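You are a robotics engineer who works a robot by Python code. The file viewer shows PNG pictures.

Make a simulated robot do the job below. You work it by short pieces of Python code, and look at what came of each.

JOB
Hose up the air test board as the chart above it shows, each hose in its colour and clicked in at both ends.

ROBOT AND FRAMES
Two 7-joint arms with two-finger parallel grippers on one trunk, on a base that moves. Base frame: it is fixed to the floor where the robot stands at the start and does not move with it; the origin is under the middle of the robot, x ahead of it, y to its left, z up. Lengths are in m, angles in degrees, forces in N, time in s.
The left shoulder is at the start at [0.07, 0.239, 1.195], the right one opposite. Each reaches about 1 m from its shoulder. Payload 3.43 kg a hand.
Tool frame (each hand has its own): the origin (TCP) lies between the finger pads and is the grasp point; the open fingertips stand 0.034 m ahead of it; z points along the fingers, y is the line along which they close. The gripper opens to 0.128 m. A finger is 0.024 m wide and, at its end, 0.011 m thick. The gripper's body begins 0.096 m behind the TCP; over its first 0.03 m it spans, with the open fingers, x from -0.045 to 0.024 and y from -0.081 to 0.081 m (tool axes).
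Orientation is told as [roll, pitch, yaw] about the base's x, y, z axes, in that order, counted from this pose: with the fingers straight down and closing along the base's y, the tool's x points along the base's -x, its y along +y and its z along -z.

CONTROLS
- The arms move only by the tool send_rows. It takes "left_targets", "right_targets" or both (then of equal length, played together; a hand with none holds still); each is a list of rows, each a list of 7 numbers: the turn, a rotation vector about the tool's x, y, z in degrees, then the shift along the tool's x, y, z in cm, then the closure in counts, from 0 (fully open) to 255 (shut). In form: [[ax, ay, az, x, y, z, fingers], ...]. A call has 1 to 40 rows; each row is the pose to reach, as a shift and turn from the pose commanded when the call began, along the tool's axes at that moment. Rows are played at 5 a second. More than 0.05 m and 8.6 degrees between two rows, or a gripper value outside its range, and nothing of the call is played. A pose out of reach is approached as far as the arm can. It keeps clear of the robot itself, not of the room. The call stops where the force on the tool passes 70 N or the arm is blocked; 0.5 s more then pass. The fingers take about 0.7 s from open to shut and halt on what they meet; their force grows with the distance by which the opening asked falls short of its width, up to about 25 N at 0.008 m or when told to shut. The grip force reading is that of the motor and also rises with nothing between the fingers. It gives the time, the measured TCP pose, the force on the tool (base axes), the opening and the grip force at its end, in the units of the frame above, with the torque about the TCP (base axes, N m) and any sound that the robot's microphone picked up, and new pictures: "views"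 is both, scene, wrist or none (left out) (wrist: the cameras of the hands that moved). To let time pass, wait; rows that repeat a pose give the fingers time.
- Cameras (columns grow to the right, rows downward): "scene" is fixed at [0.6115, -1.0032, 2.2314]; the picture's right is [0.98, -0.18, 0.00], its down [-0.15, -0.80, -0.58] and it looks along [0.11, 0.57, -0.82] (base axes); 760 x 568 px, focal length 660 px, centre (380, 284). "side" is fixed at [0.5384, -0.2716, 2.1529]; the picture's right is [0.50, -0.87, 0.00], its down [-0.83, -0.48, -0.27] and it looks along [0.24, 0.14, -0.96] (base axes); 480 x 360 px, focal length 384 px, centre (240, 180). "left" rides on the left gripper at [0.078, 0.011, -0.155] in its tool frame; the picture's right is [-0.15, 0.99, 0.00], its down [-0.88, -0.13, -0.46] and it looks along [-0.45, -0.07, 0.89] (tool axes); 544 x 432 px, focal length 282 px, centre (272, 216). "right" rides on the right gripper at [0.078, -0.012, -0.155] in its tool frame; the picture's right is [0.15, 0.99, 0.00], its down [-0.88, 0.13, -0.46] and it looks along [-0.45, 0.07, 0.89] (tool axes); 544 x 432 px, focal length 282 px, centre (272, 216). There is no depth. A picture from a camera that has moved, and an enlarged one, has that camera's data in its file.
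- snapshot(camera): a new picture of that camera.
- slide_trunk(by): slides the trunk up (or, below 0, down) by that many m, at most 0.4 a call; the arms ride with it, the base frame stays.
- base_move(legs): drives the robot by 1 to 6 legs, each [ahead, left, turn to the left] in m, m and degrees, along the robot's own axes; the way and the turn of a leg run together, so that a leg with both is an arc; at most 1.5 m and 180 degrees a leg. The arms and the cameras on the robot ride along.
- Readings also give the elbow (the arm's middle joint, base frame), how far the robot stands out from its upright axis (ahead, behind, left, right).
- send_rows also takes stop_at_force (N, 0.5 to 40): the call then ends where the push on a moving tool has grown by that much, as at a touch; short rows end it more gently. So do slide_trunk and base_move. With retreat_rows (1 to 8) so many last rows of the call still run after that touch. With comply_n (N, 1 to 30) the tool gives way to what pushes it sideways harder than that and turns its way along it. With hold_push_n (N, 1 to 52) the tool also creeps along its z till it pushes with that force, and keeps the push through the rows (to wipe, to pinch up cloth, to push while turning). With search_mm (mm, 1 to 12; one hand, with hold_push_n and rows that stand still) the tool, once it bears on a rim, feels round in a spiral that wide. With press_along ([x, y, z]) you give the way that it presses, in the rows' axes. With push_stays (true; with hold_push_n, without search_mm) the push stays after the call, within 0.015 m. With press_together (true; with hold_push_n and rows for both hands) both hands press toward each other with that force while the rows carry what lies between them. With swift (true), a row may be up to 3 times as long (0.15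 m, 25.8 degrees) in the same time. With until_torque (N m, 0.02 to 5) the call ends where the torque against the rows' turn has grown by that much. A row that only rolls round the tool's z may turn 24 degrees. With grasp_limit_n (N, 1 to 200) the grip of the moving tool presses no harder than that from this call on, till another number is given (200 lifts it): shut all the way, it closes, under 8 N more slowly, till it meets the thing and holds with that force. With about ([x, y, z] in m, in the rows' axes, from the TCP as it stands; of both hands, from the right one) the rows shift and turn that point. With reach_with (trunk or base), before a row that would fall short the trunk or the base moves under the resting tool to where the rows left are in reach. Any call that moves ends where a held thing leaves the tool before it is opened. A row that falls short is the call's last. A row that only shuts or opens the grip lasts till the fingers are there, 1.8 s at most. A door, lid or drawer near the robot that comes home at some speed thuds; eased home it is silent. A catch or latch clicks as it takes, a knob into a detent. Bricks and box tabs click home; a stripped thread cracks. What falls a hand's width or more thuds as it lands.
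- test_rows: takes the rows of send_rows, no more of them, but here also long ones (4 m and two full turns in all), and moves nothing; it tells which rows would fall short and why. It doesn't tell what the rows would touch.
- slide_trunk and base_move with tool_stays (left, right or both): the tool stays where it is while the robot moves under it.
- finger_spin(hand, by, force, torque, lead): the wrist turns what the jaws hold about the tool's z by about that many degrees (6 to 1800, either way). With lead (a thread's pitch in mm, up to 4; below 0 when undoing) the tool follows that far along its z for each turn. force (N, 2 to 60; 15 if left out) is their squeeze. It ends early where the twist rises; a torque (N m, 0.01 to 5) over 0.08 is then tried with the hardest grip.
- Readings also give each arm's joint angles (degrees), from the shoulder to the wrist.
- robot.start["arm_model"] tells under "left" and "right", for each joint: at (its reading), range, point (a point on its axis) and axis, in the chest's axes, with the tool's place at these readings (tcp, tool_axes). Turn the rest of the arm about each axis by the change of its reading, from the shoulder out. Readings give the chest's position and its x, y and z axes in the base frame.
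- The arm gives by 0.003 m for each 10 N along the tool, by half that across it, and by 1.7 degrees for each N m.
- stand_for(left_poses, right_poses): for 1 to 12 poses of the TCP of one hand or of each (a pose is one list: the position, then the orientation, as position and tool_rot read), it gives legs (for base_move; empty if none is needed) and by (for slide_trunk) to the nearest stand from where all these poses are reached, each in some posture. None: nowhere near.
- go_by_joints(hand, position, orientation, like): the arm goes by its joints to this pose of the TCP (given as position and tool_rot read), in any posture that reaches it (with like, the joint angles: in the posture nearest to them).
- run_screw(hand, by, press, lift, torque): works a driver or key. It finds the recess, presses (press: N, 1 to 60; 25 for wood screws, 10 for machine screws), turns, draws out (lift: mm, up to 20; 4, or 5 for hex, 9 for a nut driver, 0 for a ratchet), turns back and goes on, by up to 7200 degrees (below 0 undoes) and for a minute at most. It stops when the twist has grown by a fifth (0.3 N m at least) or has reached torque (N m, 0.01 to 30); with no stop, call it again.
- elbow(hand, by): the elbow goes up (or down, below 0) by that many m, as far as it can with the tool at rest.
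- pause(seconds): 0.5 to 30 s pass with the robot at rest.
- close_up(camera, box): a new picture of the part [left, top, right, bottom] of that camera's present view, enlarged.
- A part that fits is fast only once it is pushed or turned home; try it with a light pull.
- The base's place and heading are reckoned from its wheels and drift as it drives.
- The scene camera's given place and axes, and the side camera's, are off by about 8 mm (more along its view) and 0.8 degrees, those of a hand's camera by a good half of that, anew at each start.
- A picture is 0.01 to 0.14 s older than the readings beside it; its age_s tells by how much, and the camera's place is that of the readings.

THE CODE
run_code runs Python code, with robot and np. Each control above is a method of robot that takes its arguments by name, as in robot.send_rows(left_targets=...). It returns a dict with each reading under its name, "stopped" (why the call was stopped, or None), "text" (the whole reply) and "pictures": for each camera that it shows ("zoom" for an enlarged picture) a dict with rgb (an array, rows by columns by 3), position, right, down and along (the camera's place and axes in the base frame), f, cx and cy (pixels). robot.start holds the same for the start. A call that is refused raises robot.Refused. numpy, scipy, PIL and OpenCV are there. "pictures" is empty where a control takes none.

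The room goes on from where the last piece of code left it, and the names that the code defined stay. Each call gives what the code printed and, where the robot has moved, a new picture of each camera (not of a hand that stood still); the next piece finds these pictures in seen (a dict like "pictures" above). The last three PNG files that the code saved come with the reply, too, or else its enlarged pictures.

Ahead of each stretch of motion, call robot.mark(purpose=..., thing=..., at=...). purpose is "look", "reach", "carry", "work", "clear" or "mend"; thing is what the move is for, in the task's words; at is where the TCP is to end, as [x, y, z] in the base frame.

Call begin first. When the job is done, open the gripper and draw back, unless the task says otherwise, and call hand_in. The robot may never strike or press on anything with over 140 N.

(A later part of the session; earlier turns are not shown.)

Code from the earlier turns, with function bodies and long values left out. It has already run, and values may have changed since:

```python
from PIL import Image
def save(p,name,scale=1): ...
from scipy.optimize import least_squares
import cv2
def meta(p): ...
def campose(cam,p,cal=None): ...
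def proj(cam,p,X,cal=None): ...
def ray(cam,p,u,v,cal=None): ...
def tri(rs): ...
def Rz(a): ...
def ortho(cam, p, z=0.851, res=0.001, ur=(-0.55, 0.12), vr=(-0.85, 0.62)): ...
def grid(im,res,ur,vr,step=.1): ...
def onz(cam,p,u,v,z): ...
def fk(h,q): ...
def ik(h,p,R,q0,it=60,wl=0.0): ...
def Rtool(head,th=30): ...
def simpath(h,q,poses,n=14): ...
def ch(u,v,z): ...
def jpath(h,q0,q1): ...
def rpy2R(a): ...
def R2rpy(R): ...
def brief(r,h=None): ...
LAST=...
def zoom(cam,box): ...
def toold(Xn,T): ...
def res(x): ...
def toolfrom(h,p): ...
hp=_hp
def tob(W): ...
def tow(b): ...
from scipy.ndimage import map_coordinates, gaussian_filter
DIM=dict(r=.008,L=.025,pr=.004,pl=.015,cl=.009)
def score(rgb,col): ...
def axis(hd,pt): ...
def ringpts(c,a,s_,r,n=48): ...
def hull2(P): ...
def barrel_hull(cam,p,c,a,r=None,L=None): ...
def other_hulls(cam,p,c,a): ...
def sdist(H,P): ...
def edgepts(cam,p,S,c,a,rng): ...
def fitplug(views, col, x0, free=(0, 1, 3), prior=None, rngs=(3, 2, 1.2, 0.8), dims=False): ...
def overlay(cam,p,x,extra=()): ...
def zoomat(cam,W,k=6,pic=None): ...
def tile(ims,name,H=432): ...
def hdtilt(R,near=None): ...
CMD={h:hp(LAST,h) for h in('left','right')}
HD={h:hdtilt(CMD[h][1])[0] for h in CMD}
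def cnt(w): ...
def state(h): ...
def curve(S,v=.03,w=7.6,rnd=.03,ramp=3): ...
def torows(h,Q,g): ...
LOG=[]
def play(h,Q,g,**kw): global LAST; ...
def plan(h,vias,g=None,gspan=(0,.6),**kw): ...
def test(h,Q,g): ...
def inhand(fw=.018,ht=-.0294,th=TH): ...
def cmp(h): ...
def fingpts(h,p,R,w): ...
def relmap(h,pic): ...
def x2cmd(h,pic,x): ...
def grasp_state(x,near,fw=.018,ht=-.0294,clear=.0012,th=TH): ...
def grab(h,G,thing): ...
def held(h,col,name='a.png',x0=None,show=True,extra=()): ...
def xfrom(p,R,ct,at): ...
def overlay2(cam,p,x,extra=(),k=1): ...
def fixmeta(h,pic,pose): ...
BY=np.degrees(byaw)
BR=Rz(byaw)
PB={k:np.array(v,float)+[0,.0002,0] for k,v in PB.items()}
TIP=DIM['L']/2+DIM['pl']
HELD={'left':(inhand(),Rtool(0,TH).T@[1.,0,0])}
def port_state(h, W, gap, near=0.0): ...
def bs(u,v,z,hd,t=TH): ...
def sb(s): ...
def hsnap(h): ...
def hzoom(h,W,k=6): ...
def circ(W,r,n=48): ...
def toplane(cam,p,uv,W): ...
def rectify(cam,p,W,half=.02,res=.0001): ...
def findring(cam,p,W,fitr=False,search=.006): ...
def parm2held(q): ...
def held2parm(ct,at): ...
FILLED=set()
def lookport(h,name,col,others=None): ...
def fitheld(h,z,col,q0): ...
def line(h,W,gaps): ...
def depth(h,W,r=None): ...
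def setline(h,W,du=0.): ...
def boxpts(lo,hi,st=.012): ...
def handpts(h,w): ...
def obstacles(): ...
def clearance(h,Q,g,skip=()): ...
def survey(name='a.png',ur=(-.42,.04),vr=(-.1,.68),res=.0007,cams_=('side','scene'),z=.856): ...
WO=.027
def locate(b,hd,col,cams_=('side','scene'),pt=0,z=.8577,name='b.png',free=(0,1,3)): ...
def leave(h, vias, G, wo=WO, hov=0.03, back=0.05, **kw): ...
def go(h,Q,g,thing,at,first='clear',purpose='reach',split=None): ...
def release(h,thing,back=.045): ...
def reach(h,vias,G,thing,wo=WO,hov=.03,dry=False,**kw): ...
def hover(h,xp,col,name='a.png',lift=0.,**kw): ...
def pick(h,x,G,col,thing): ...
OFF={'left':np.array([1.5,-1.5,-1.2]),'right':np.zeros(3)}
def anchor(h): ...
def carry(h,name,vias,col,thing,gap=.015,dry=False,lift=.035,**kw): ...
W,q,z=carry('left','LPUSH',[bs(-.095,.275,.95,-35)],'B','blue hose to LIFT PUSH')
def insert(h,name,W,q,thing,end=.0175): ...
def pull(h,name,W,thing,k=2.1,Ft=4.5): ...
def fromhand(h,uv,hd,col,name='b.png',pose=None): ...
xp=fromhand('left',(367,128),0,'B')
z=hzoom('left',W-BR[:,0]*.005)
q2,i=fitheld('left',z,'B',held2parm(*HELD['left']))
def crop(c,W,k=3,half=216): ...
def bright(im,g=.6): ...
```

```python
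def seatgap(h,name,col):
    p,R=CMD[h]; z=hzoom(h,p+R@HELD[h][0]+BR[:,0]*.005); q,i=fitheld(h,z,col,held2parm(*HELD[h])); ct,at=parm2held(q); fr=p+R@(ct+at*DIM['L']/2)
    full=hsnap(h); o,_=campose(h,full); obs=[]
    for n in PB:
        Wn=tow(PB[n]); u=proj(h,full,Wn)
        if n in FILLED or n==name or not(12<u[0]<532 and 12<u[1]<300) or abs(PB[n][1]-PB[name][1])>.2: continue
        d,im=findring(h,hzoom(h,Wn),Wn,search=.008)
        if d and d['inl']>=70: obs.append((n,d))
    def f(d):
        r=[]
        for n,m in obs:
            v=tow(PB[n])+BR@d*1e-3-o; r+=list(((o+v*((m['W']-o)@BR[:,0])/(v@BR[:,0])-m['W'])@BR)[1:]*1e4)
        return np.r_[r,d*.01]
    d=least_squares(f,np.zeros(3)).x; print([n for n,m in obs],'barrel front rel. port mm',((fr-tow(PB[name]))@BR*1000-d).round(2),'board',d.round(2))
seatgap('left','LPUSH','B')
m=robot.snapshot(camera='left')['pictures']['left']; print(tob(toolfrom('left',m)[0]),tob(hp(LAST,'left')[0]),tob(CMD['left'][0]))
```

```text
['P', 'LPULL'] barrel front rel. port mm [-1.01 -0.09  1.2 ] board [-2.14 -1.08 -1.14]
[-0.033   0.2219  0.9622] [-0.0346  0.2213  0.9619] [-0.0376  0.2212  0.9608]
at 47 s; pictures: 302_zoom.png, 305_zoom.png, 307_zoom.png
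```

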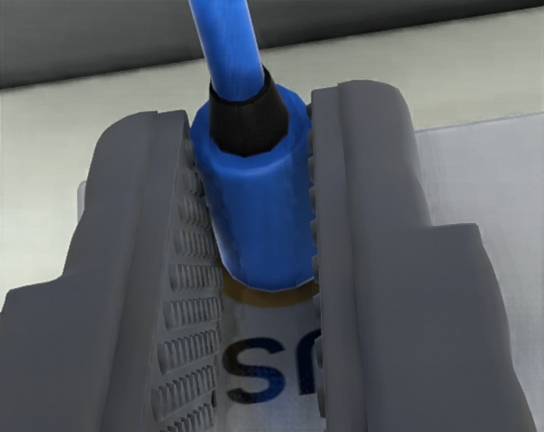

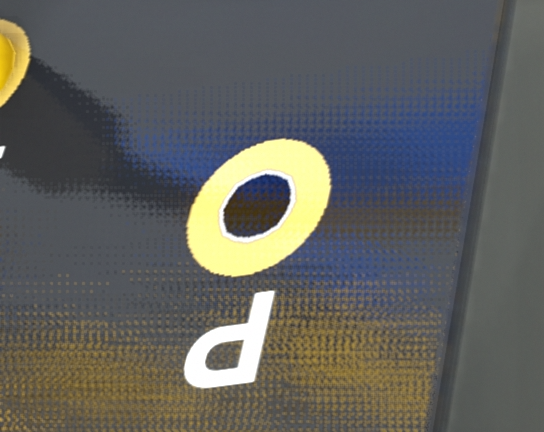

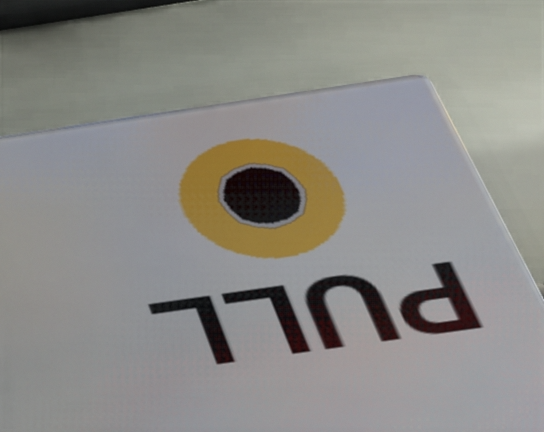

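```python
FILLED.add('LPUSH')
def reach(h,vias,G,thing,wo=WO,hov=.03,dry=False,along=False,minc=.006,**kw):
    if not dry: anchor(h)
    d=-Rtool(*G[3:])[:,2] if along else np.array([0,0,1.])
    Q,g=plan(h,list(vias)+[G+np.r_[d*(hov+.04),0,0],G+np.r_[d*hov,0,0]],g=cnt(wo),**kw)
    c=clearance(h,np.vstack([Q,G]),np.r_[g,g[-1]]); t=test(h,np.vstack([Q,G]) if len(Q)<40 else Q,np.r_[g,g[-1]][:40])
    if dry: return
    assert 'every row' in t and all(v[0]>minc for v in c.values())
    robot.mark(purpose='reach',thing=thing,at=G[:3].tolist()); return play(h,Q,g)
release('left','blue hose at LIFT PUSH')
xp[4]=0; G=grasp_state(xp,BY); print(sb(G))
reach('left',[bs(-.085,.285,.995,5)],G,'blue hose, second plug',along=True)
x,G=hover('left',xp,'B')
```

```text
t 49.6 stopped None err mm [ 0.6 -1.1 -0.8] deg [-0.   0.1  0.1] F(board) [-0.6 -0.5  0. ] w 0.0276 gf 0.0 q [85.1, 42.2, -80.5, 104.0, 62.6, -82.7, 61.5] ["left joints allow a turn about the tool's z of: [240.0, -140.0]"]
[-0.0197  0.3108  0.8874  9.5559 30.    ]
near: {'cyl10.9': (0.0089, 9), 'plugLPUSH': (0.0244, 1)}
10 rows: every row is in reach
t 51.9 stopped None err mm [-0.   0.8  0.8] deg [-0.1  0.2 -0.3] F(board) [0.  0.2 0.3] w 0.0276 gf 0.1 q [78.0, 47.2, -83.5, 97.6, 55.1, -74.0, 63.3] ["left joints allow a turn about the tool's z of: [250.0, -190.0]"]
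plug [-0.0014  0.3137  0.8574] 9.4 2.2 r 7.37 {'n': [67], 'med': 0.012137905794323674} move [ 14.2   2.2 -27.3] [-0.1  2.2]
at 52 s; pictures: scene, left, side, a.png
```

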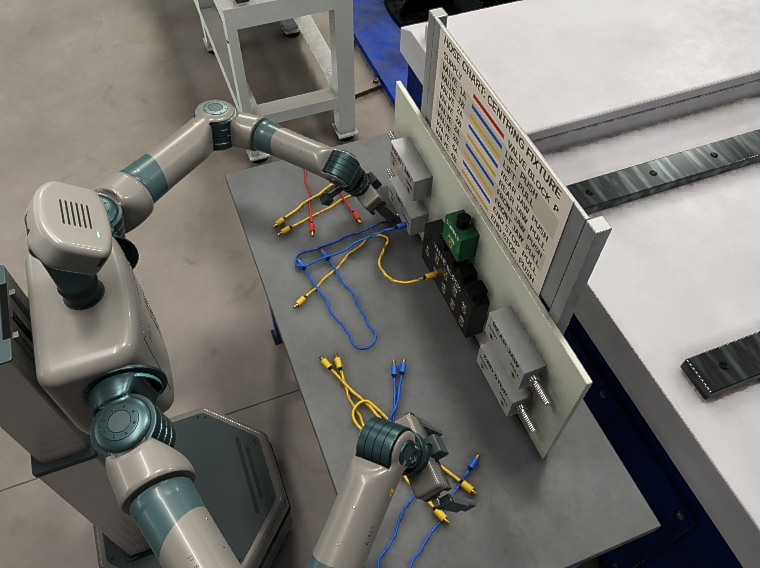

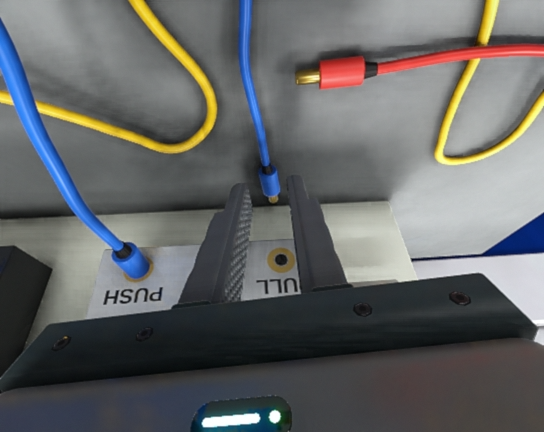

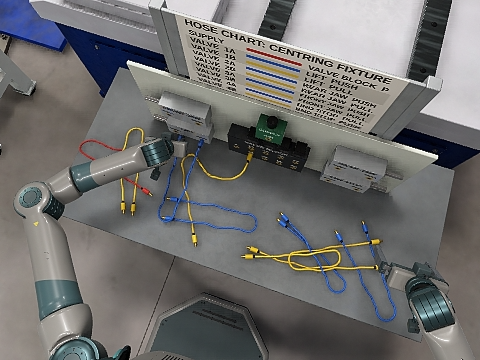

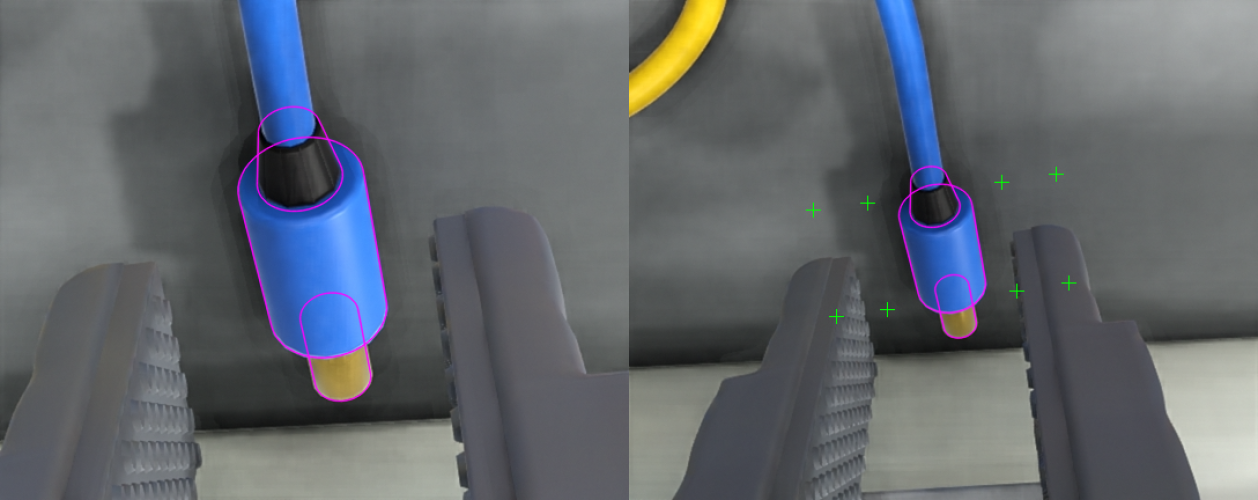

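```python
def tile(ims,name,H=432):
    ims=[cv2.resize(i,(int(i.shape[1]*H/i.shape[0]),H),interpolation=cv2.INTER_AREA) if i.shape[0]!=H else i for i in ims]; im=np.hstack(ims)
    if im.shape[1]>1800: im=cv2.resize(im,(1800,int(H*1800/im.shape[1])),interpolation=cv2.INTER_AREA)
    Image.fromarray(im).save(name)
q=pick('left',x,G,'B','blue hose, second plug')
assert .012<LAST['left_width']<.0148
OFF['left']=np.array([1.7,-1.0,-.3])
W,q,z=carry('left','1A',[bs(-.075,.305,.90,8),bs(-.105,.29,1.01,0),bs(-.105,.17,1.03,-5),bs(-.105,.06,1.015,0)],'B','blue hose to VALVE 1A',lift=0)
```

```text
t 54.3 stopped None err mm [0.  1.4 0.7] deg [ 0.1  0.1 -0.1] F(board) [ 0.2  0.4 -0.1] w 0.0133 gf 25.1 q [75.3, 46.2, -83.9, 95.1, 50.8, -70.3, 63.8] ["left joints allow a turn about the tool's z of: [260.0, -190.0]"]
planned [ 18.    0.  -29.4] [0. 0.] held [ 17.65  -0.11 -29.85] [-0.2  1. ] {'n': 49, 'med': 0.41}
near: {'cyl10.9': (0.0152, 0), 'valve': (0.0288, 17)}
18 rows: every row is in reach
t 58.6 stopped None err mm [ 0.3 -0.7 -0.1] deg [ 0.2 -0.2 -0. ] F(board) [ 0.2  0.5 -1.2] w 0.0133 gf 25.0 q [87.5, 21.7, -81.9, 96.8, 60.3, -89.0, 72.9] ["left joints allow a turn about the tool's z of: [250.0, -120.0]"]
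held [ 17.67  -0.06 -29.82] [0.1 1.1] {'n': 49, 'med': 0.32}
ports [('P', 139, [-0.3, -0.7]), ('1A', 69, [-0.0, -0.4]), ('2A', 70, [0.4, -0.1]), ('2B', 127, [0.1, -0.5]), ('3A', 139, [0.8, 0.1]), ('3B', 128, [0.4, -0.2]), ('4A', 135, [1.3, 0.3]), ('4B', 122, [0.8, 0.0])]
board offset mm [ 1.2  -0.09 -1.12] rot deg [-0.19  0.62  0.21] res 0.8
at 59 s; pictures: scene, left, side, b.png, a.png
```

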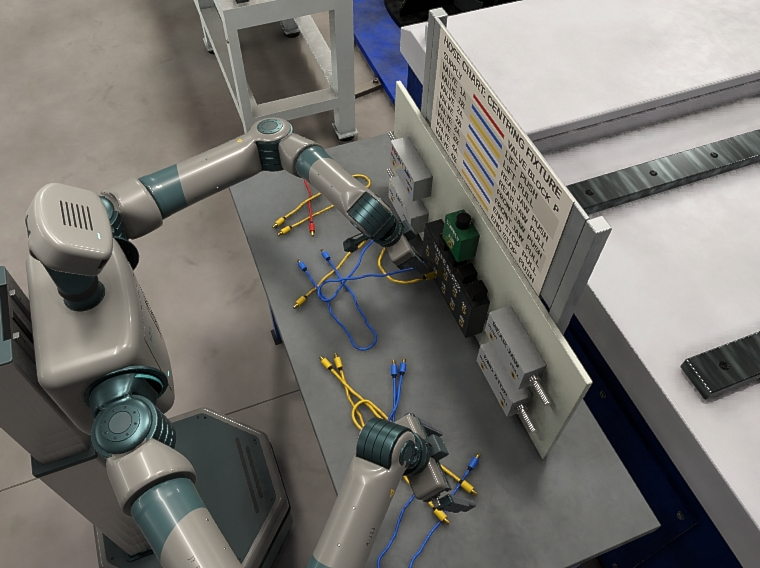

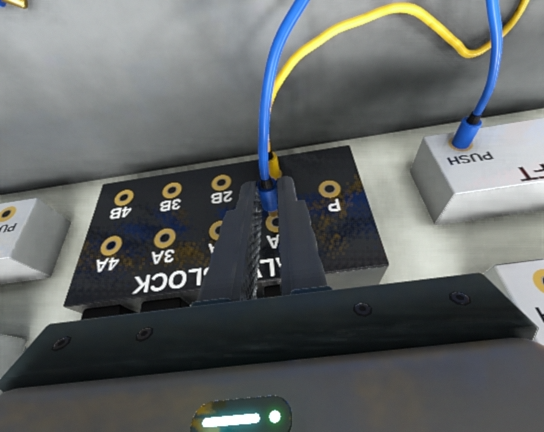

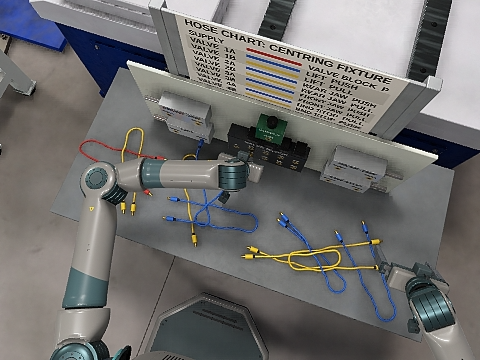

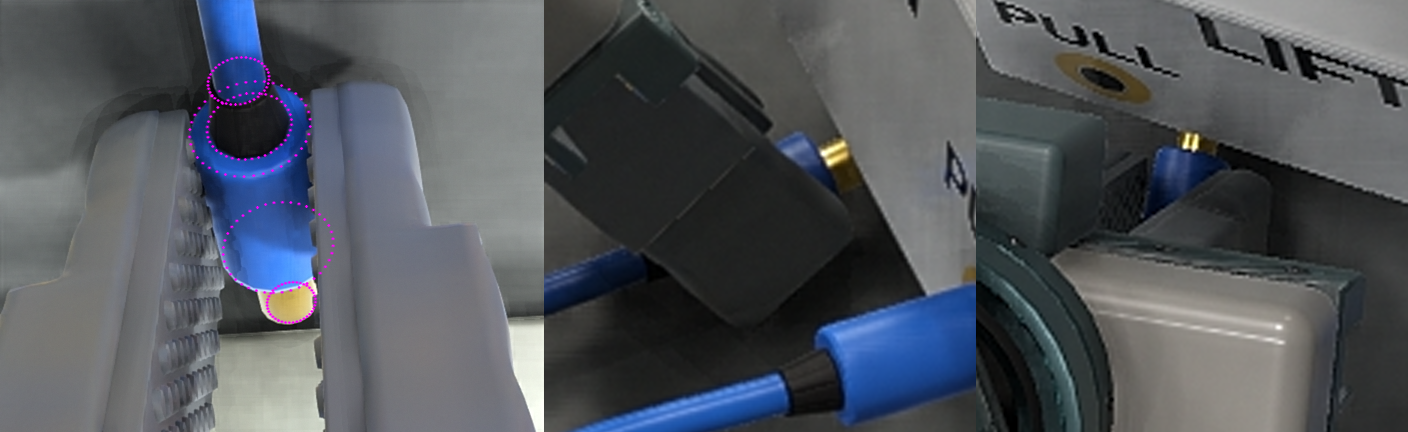

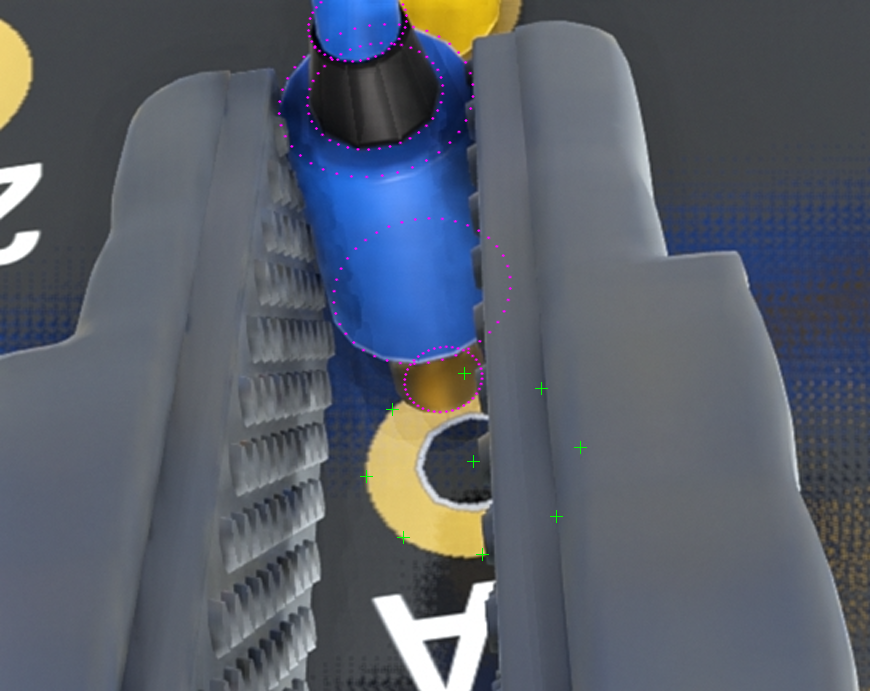

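```python
def pull(h,name,W,thing,k=2.25,Ft=4.5):
    d0=depth(h,W)[0]; F=(np.array(LAST[h+'_contact_force'])@BR)[0]
    dc=((CMD[h][0]+CMD[h][1]@(HELD[h][0]+HELD[h][1]*TIP)-W)@BR)[0]; dt=dc-(Ft-F)/k*1e-3
    Q=line(h,W,[-(dc+2*dt)/3,-dt,-dt,-dt] if dc-dt>.004 else [-dt,-dt,-dt])
    robot.mark(purpose='work',thing='light pull: '+thing,at=Q[-1,:3].tolist())
    r=play(h,Q,np.full(len(Q),255)); d1=depth(h,W)[0]; F=(np.array(r[h+'_contact_force'])@BR)[0]
    ok=F>2.5 and d0-d1<2; print('pull %.1f N (mean %s), moved %.2f mm ->'%(F,r.get(h+'_mean force'),d0-d1),'HOLDS' if ok else 'CHECK')
    if ok: FILLED.add(name)
    z=hzoom(h,W-BR[:,0]*.005); tile([z['rgb'].astype(np.uint8),bright(crop('scene',W,4)),bright(crop('side',W,4))],'b.png')
    return ok
ok=insert('left','1A',W,q,'blue hose into VALVE 1A',end=.017)
survey(ur=(-.42,.04),vr=(-.1,.68))
```

```text
t 61.4 stopped None err mm [-4.5 -1.6  0.8] deg [ 0.1  0.8 -0.1] F(board) [-14.2   1.3   1.2] w 0.0132 gf 25.0 q [88.6, 20.1, -83.2, 89.7, 62.3, -86.2, 68.6] ["left joints allow a turn about the tool's z of: [250.0, -140.0]", 'heard: snap']
tip rel. port [12.16 -1.58  0.25]
t 62.3 stopped None err mm [ 3.5 -0.9  1.1] deg [ 0.3 -0.5 -0. ] F(board) [5.  0.9 2.8] w 0.0132 gf 25.0 q [88.5, 20.7, -83.3, 91.8, 60.6, -86.2, 70.3] ["left joints allow a turn about the tool's z of: [250.0, -140.0]"]
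pull 5.0 N (mean [3.3, 2.08, 1.75]), moved -0.33 mm -> HOLDS
at 62 s; pictures: scene, left, side, b.png, a.png
```

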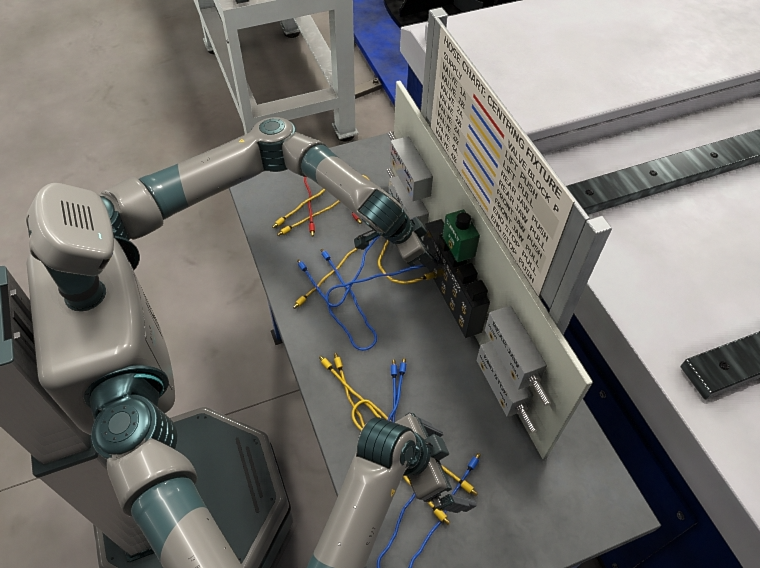

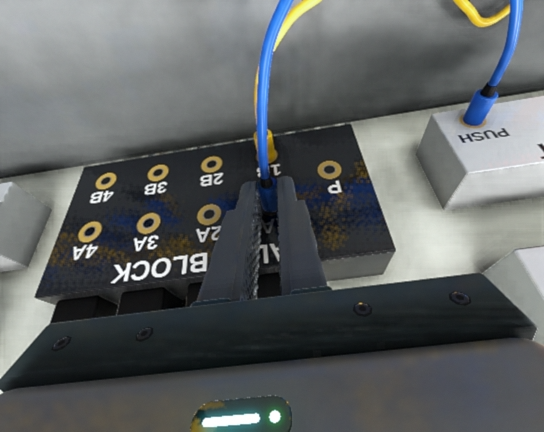

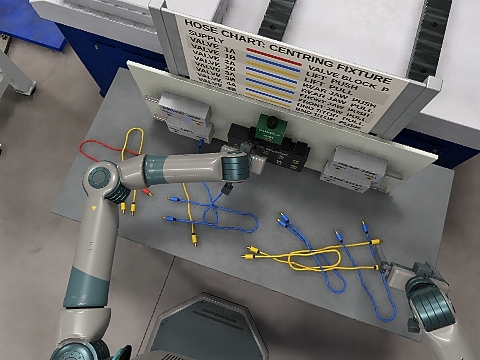

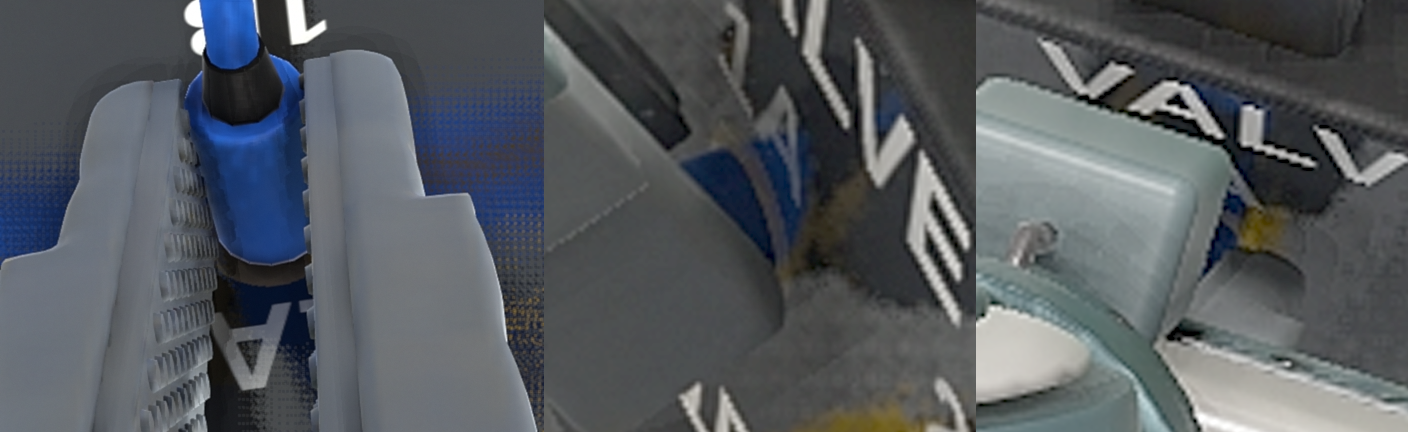

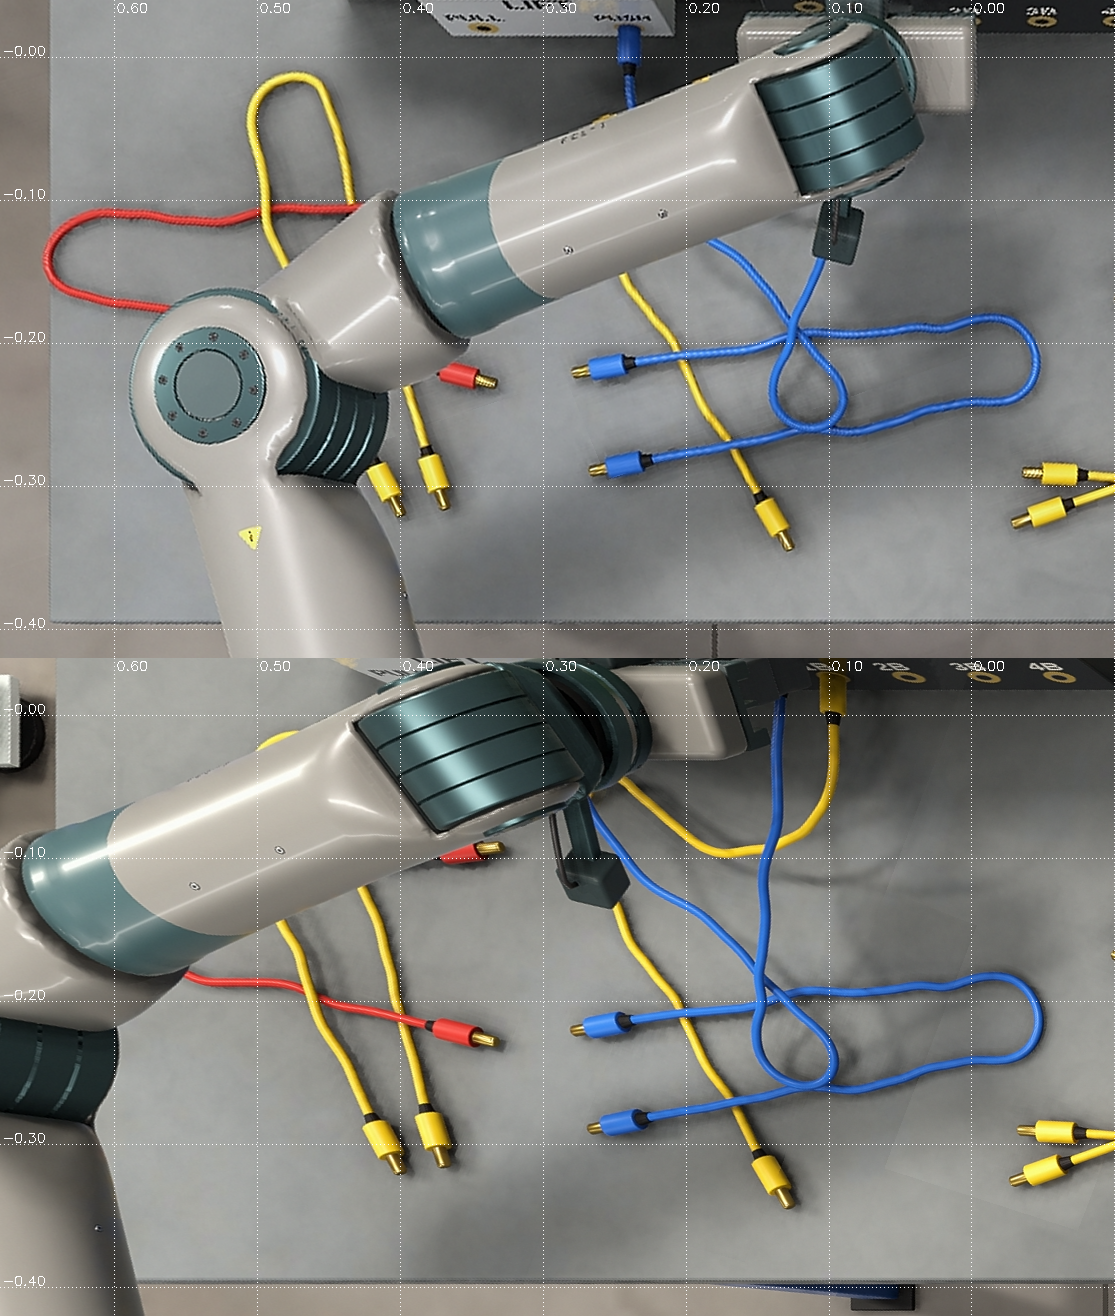

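```python
xp=locate((-.322,.139),-150,'Y'); G=grasp_state(xp,BY-150)
release('left','blue hose at VALVE 1A')
reach('left',[bs(-.13,.07,1.06,-45),bs(-.27,.13,1.02,-125)],G,'yellow hose, second plug')
x,G=hover('left',xp,'Y')
```

```text
plug [-0.3224  0.1392  0.8577] -149.4 0.0 {'n': [61, 67], 'med': 0.2723800379490943}
t 64.7 stopped None err mm [ 0.9 -1.1 -0.2] deg [ 0.  -0.1 -0. ] F(board) [0.  0.2 0.7] w 0.0277 gf 0.0 q [91.1, 21.4, -80.9, 95.8, 63.9, -90.7, 72.0] ["left joints allow a turn about the tool's z of: [250.0, -120.0]"]
near: {'valve': (0.0289, 0), 'plug1A': (0.0255, 0)}
25 rows: every row is in reach
t 69.8 stopped None err mm [-0.2  1.1  0.9] deg [-0.1 -0.1  0.3] F(board) [-0.7  0.5  1.1] w 0.0277 gf 0.1 q [71.6, 42.5, -75.2, 109.8, 107.7, -92.7, -82.0] ["left joints allow a turn about the tool's z of: [90.0, -280.0]"]
plug [-0.3209  0.1373  0.857 ] -150.0 -0.8 r 7.32 {'n': [67], 'med': 0.024526225523186243} move [  1.3  -2.3 -30.5] [-0.6 -0.8]
at 70 s; pictures: scene, left, side, b.png, a.png
```

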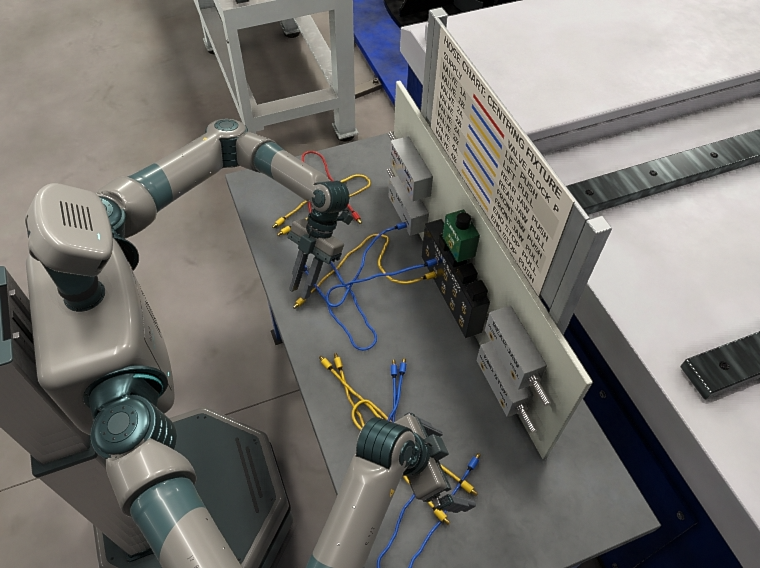

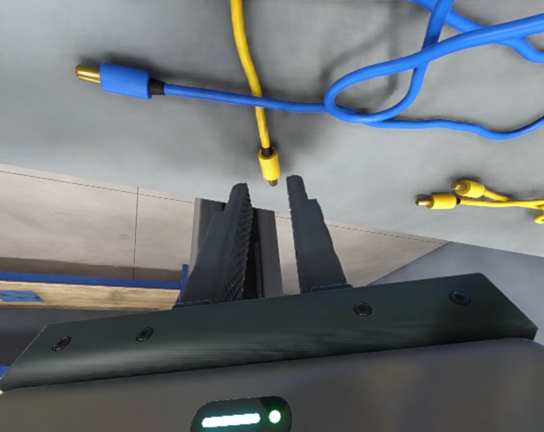

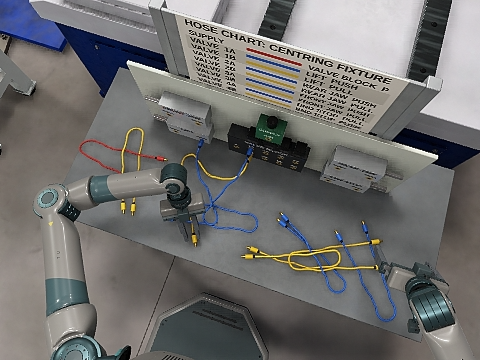

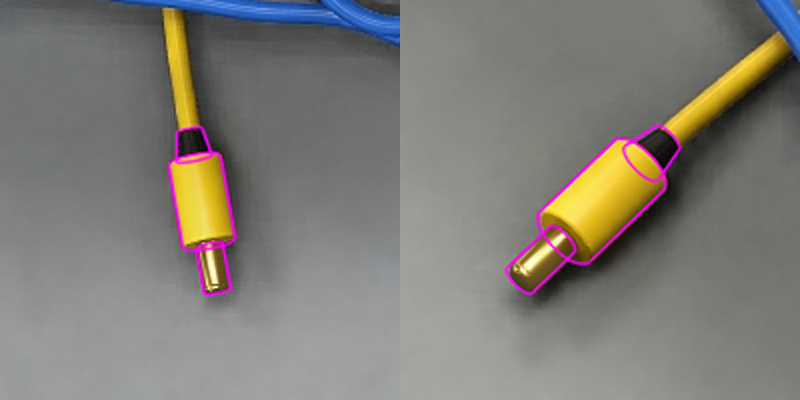

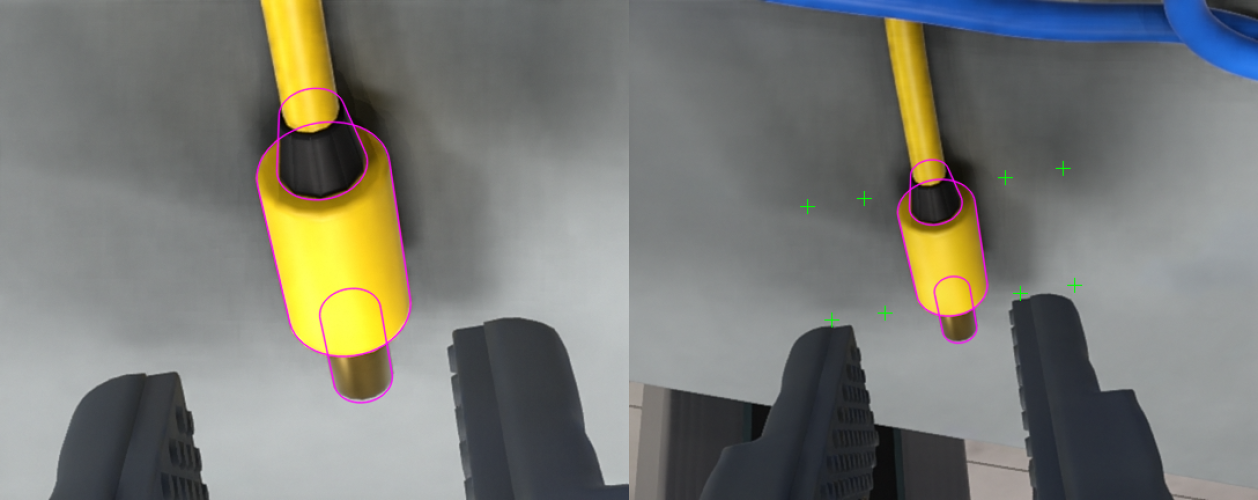

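```python
q=pick('left',x,G,'Y','yellow hose, second plug')
assert .012<LAST['left_width']<.0148
anchor('left')
Q,g=plan('left',[bs(-.315,.17,.915,-152),bs(-.325,.27,.925,-160),bs(-.29,.36,.955,-150)],v=.026)
clearance('left',Q,g); t=test('left',Q,g); assert 'every row' in t
robot.mark(purpose='carry',thing='yellow hose to LIFT PULL',at=port_state('left',tow(PB['LPULL']),.015)[:3].tolist())
r=play('left',Q,g)
survey(ur=(-.42,.04),vr=(-.1,.68))
```

```text
t 71.7 stopped None err mm [-0.4  0.6 -0.3] deg [-0.1 -0.2 -0.1] F(board) [0.1 0.5 0.1] w 0.0132 gf 24.5 q [69.1, 41.7, -76.4, 109.0, 104.1, -91.3, -84.0] ["left joints allow a turn about the tool's z of: [90.0, -260.0]"]
planned [ 18.    0.  -29.4] [ 0. -0.] held [ 18.15  -0.14 -29.19] [0.1 0.8] {'n': 49, 'med': 0.31}
near: {}
13 rows: every row is in reach
t 74.7 stopped None err mm [ 1.8 -0.   1.2] deg [ 0.5  0.2 -0.2] F(board) [-0.5 -0.1 -0.1] w 0.0132 gf 24.5 q [73.7, 61.1, -71.8, 100.1, 111.2, -105.9, -107.4] ["left joints allow a turn about the tool's z of: [60.0, -290.0]"]
at 76 s; pictures: scene, left, side, b.png, a.png
```

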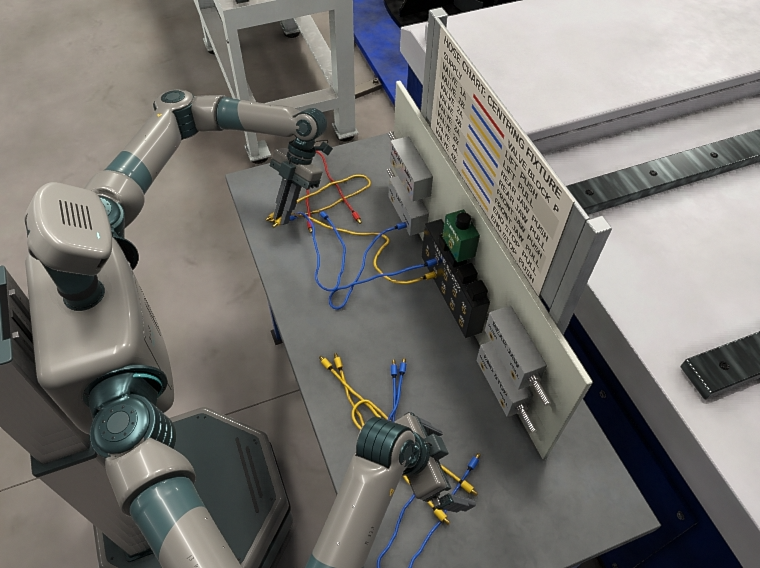

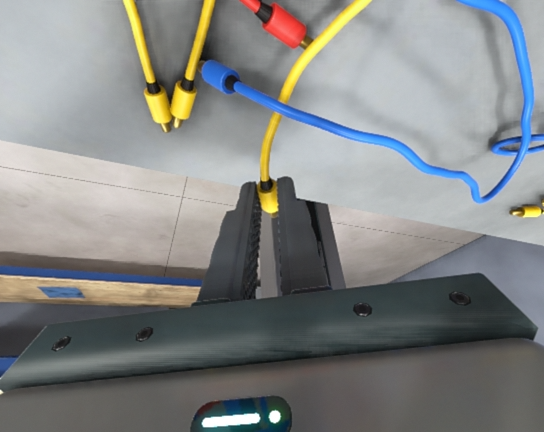

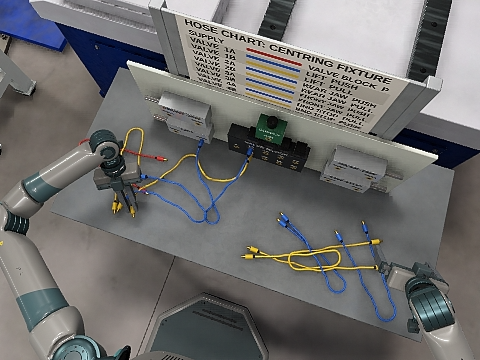

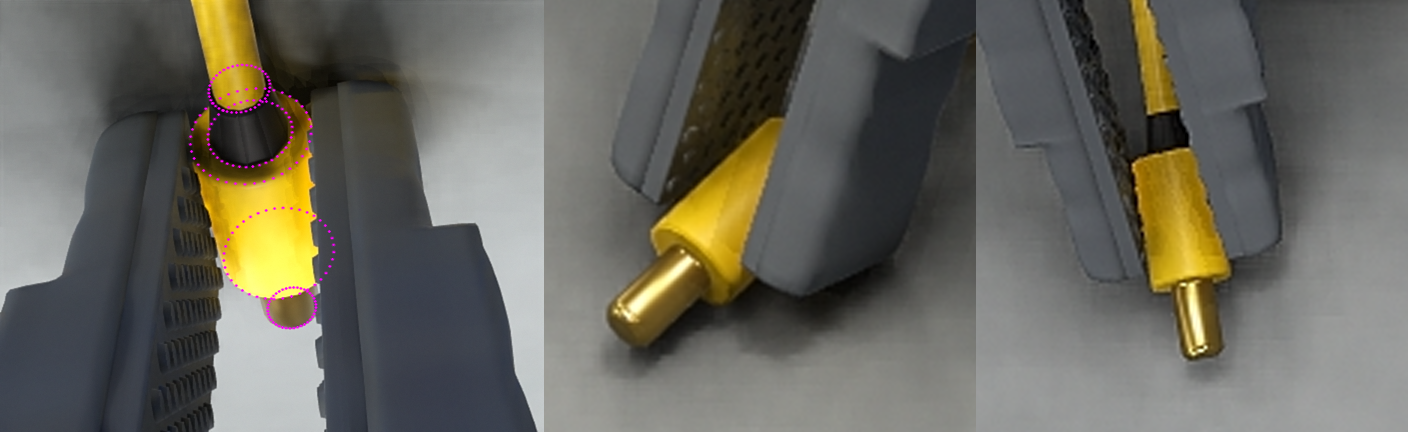

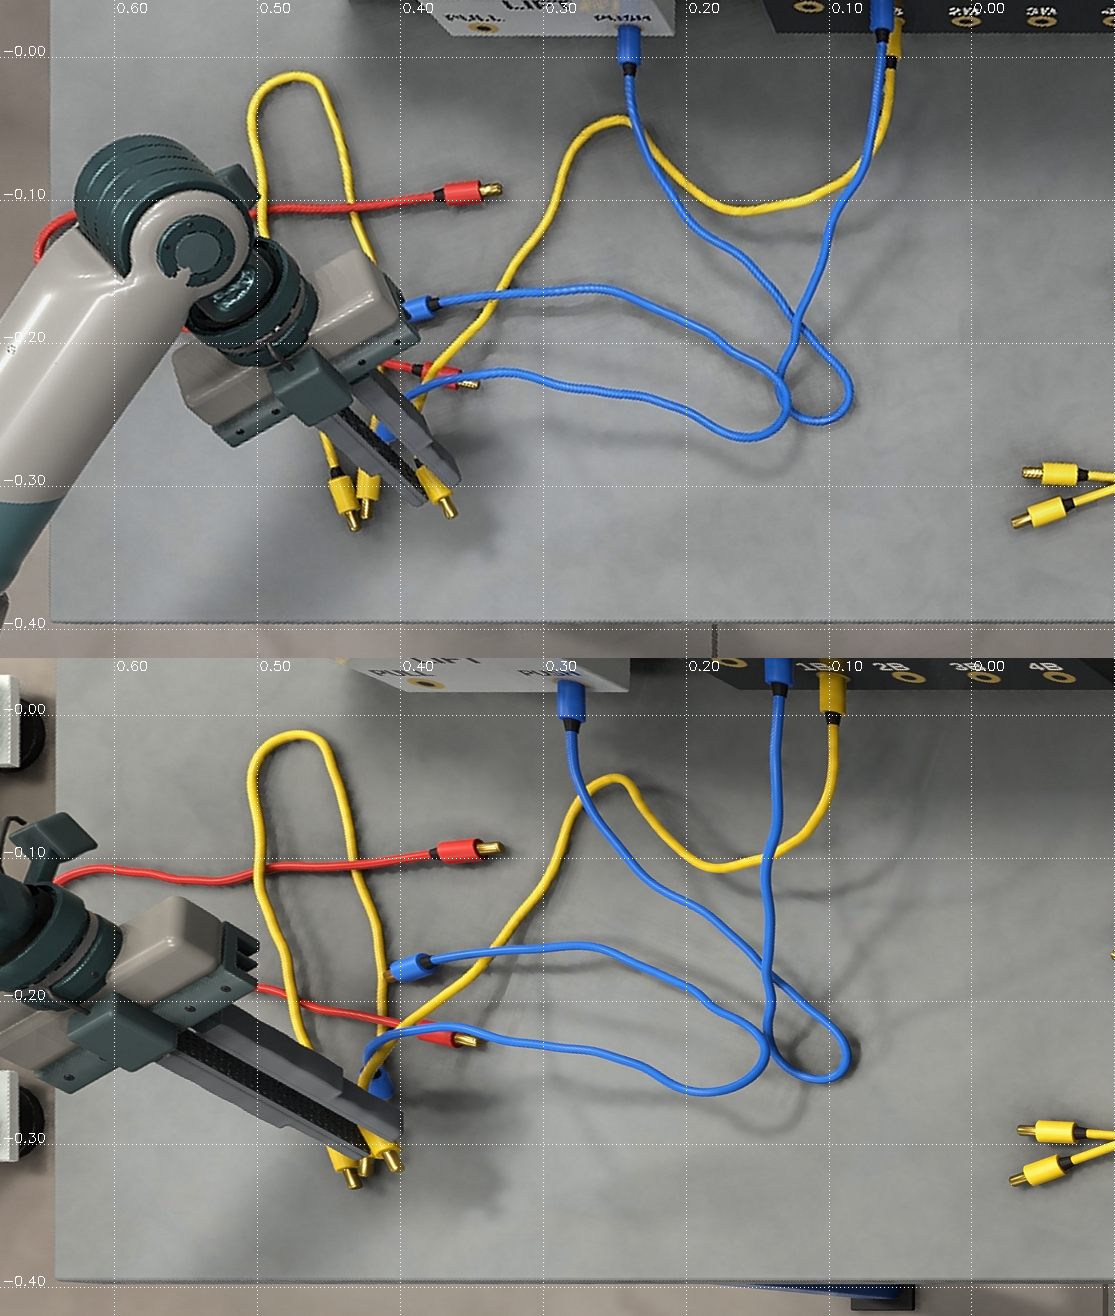

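```python
from scipy.ndimage import distance_transform_edt
def hosemap(cam,p,col):
    a=p['rgb'].astype(float); S=score(p['rgb'],col); m=S>(60 if col!='Y' else 85); return distance_transform_edt(m)-distance_transform_edt(~m)
def hose_at(views,col,fix,val,r1,zr=(.85,.96)):
    # best centre of the hose in the plane board-axis[fix]=val
    a=np.arange(*r1,.0005); zz=np.arange(*zr,.0005); A,Z_=np.meshgrid(a,zz); Pb=np.stack([A,np.full_like(A,val),Z_] if fix==1 else [np.full_like(A,val),A,Z_],-1); Wd=tow(Pb); tot=0
    for c,p,D in views:
        uv=proj(c,p,Wd)-.5; d=map_coordinates(D,[uv[...,1],uv[...,0]],order=1,cval=-50)*np.linalg.norm(Wd-campose(c,p)[0],axis=-1)/p['f']*1000; tot=tot+np.minimum(d,3.2)
    j=np.unravel_index(gaussian_filter(tot,1).argmax(),tot.shape); return Pb[j],round(float(tot[j]/len(views)),1)
Wc=tow([-.25,.2,.885])
V=[(c,zoomat(c,Wc,4)) for c in('scene','side')]+[('left',fixmeta('left',hzoom('left',Wc,1.6),hp(LAST,'left')))]
V=[(c,p,hosemap(c,p,'B')) for c,p in V]; pts=[]
for v in(.16,.175,.19,.205,.22,.24,.27,.30): b,s_=hose_at(V,'B',1,v,(-.29,-.225)); print(b,s_); pts.append(tow(b))
ims=[]
for c,p,D in V:
    im=np.ascontiguousarray(p['rgb'].astype(np.uint8))
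    for u in proj(c,p,np.array(pts)): cv2.circle(im,(int(u[0]),int(u[1])),3,(255,0,0),-1)
    ims.append(im)
tile(ims,'a.png',470)
```

```text
[-0.2705  0.16    0.913 ] 3.2
[-0.263   0.175   0.9155] 3.2
[-0.255   0.19    0.9135] 3.2
[-0.2495  0.205   0.9175] 3.2
[-0.246   0.22    0.9205] 3.1
[-0.2445  0.24    0.9255] 3.2
[-0.2405  0.27    0.9275] 3.2
[-0.2325  0.3     0.9285] 3.2
at 76 s; pictures: a.png
```

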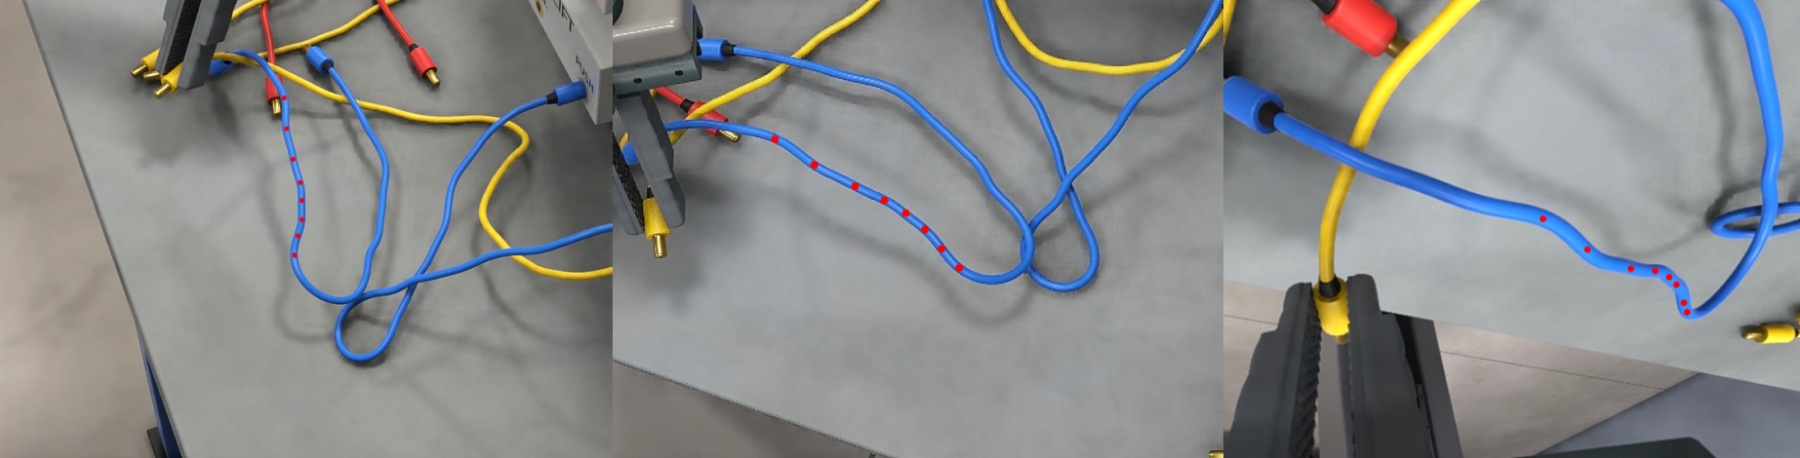

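```python
anchor('right'); HD['right']=hdtilt(CMD['right'][1])[0]
Hs=tow([-.258,.185,.914]); Rg=Rtool(63+BY,30); GH=np.array([*(Hs-Rg@np.array([0,0,.024])),63+BY,30]); print(sb(GH))
Q,g=plan('right',[bs(-.26,-.15,1.07,35),GH+[0,0,.08,0,0],GH+[0,0,.035,0,0]],g=cnt(.04),v=.035)
clearance('right',Q,g); t=test('right',np.vstack([Q,GH]),np.r_[g,g[-1]]); assert 'every row' in t
PL=CMD['left'][0]+handpts('left',.015)@CMD['left'][1].T
from scipy.spatial import cKDTree
print(min(cKDTree(PL).query(q_[:3]+handpts('right',.04)@Rtool(*q_[3:]).T)[0].min() for q_ in np.vstack([Q[-8:],GH])))
robot.mark(purpose='mend',thing='loose blue hose caught on the yellow hose',at=GH[:3].tolist())
r=play('right',Q,g)
z=hzoom('right',Hs,3); im=np.ascontiguousarray(z['rgb'].astype(np.uint8))
for u in proj('right',z,np.array(pts)): cv2.circle(im,(int(u[0]),int(u[1])),3,(255,0,0),-1)
Image.fromarray(im).save('a.png')
```

```text
[-0.2634  0.1743  0.9348 63.     30.    ]
near: {}
24 rows: every row is in reach
0.12087963544278721
t 81.4 stopped None err mm [-0.4  0.   1.2] deg [-0.3 -0.1  0.3] F(board) [-0.2 -0.2  0.5] w 0.0399 gf 0.0 q [87.5, 7.5, -90.2, 111.1, 66.8, -68.2, 44.3] ["right joints allow a turn about the tool's z of: [160.0, -290.0]"]
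at 81 s; pictures: scene, right, side, a.png
```

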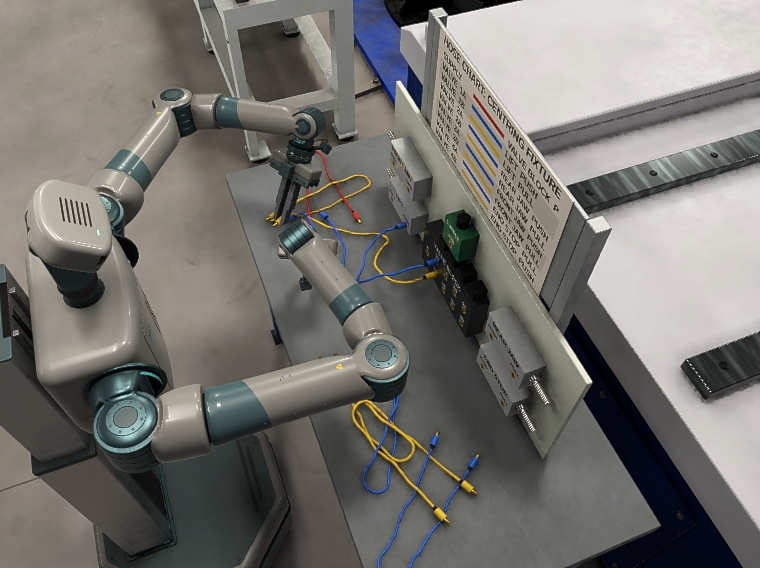

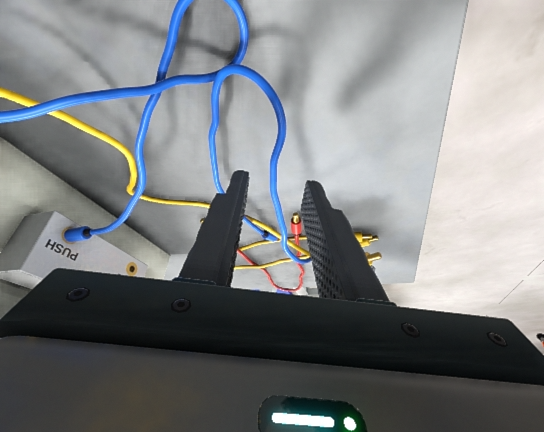

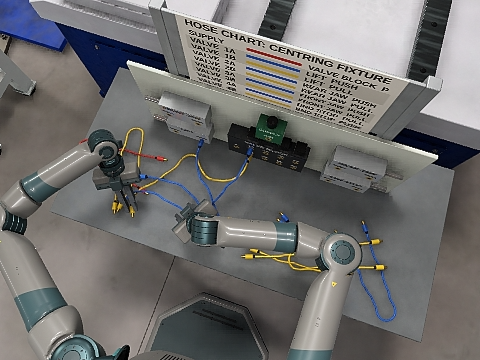

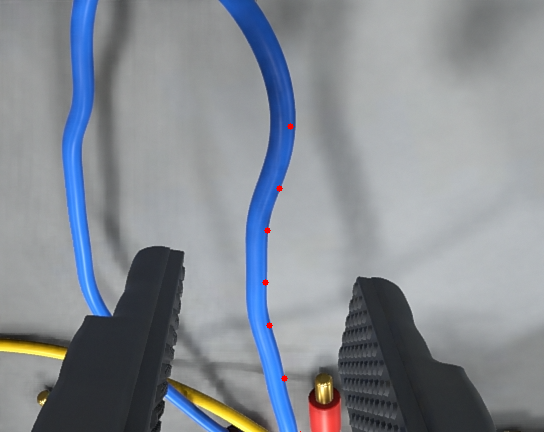

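```python
GH2=GH+np.r_[-Rg[:,1]*.002,0,0]
Q,g=plan('right',[GH2],v=.018,ramp=2); Q=np.vstack([Q,GH2]); g=np.r_[g,255]
robot.mark(purpose='mend',thing='loose blue hose caught on the yellow hose',at=GH2[:3].tolist())
r=play('right',Q,g)
assert .002<r['right_width']<.008
Q,g=plan('right',[bs(-.275,.145,1.0,63),bs(-.31,.035,1.0,63)],v=.022)
t=test('right',Q,g); assert 'every row' in t
robot.mark(purpose='mend',thing='loose blue hose caught on the yellow hose',at=Q[-1,:3].tolist())
r=play('right',Q,g)
tile([zoomat('side',tow([-.24,.25,.9]),2.6)['rgb'].astype(np.uint8),zoomat('scene',tow([-.24,.25,.9]),3.5)['rgb'].astype(np.uint8),robot.snapshot(camera='left')['pictures']['left']['rgb'].astype(np.uint8)],'a.png',460)
```

```text
t 83.1 stopped None err mm [-1.1  1.7  0.9] deg [-0.3 -0.   0.3] F(board) [0.8 0.4 0.6] w 0.0055 gf 25.1 q [84.2, 7.6, -92.3, 110.3, 63.0, -66.8, 44.1] ["right joints allow a turn about the tool's z of: [170.0, -300.0]"]
12 rows: every row is in reach
t 86.0 stopped None err mm [-0.5  0.6 -0.3] deg [-0.2 -0.   0.3] F(board) [ 1.2  0.6 -0.2] w 0.0055 gf 24.8 q [89.8, 26.0, -87.7, 132.5, 69.8, -70.5, 46.7] ["right joints allow a turn about the tool's z of: [140.0, -310.0]"]
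at 86 s; pictures: scene, right, side, a.png
```

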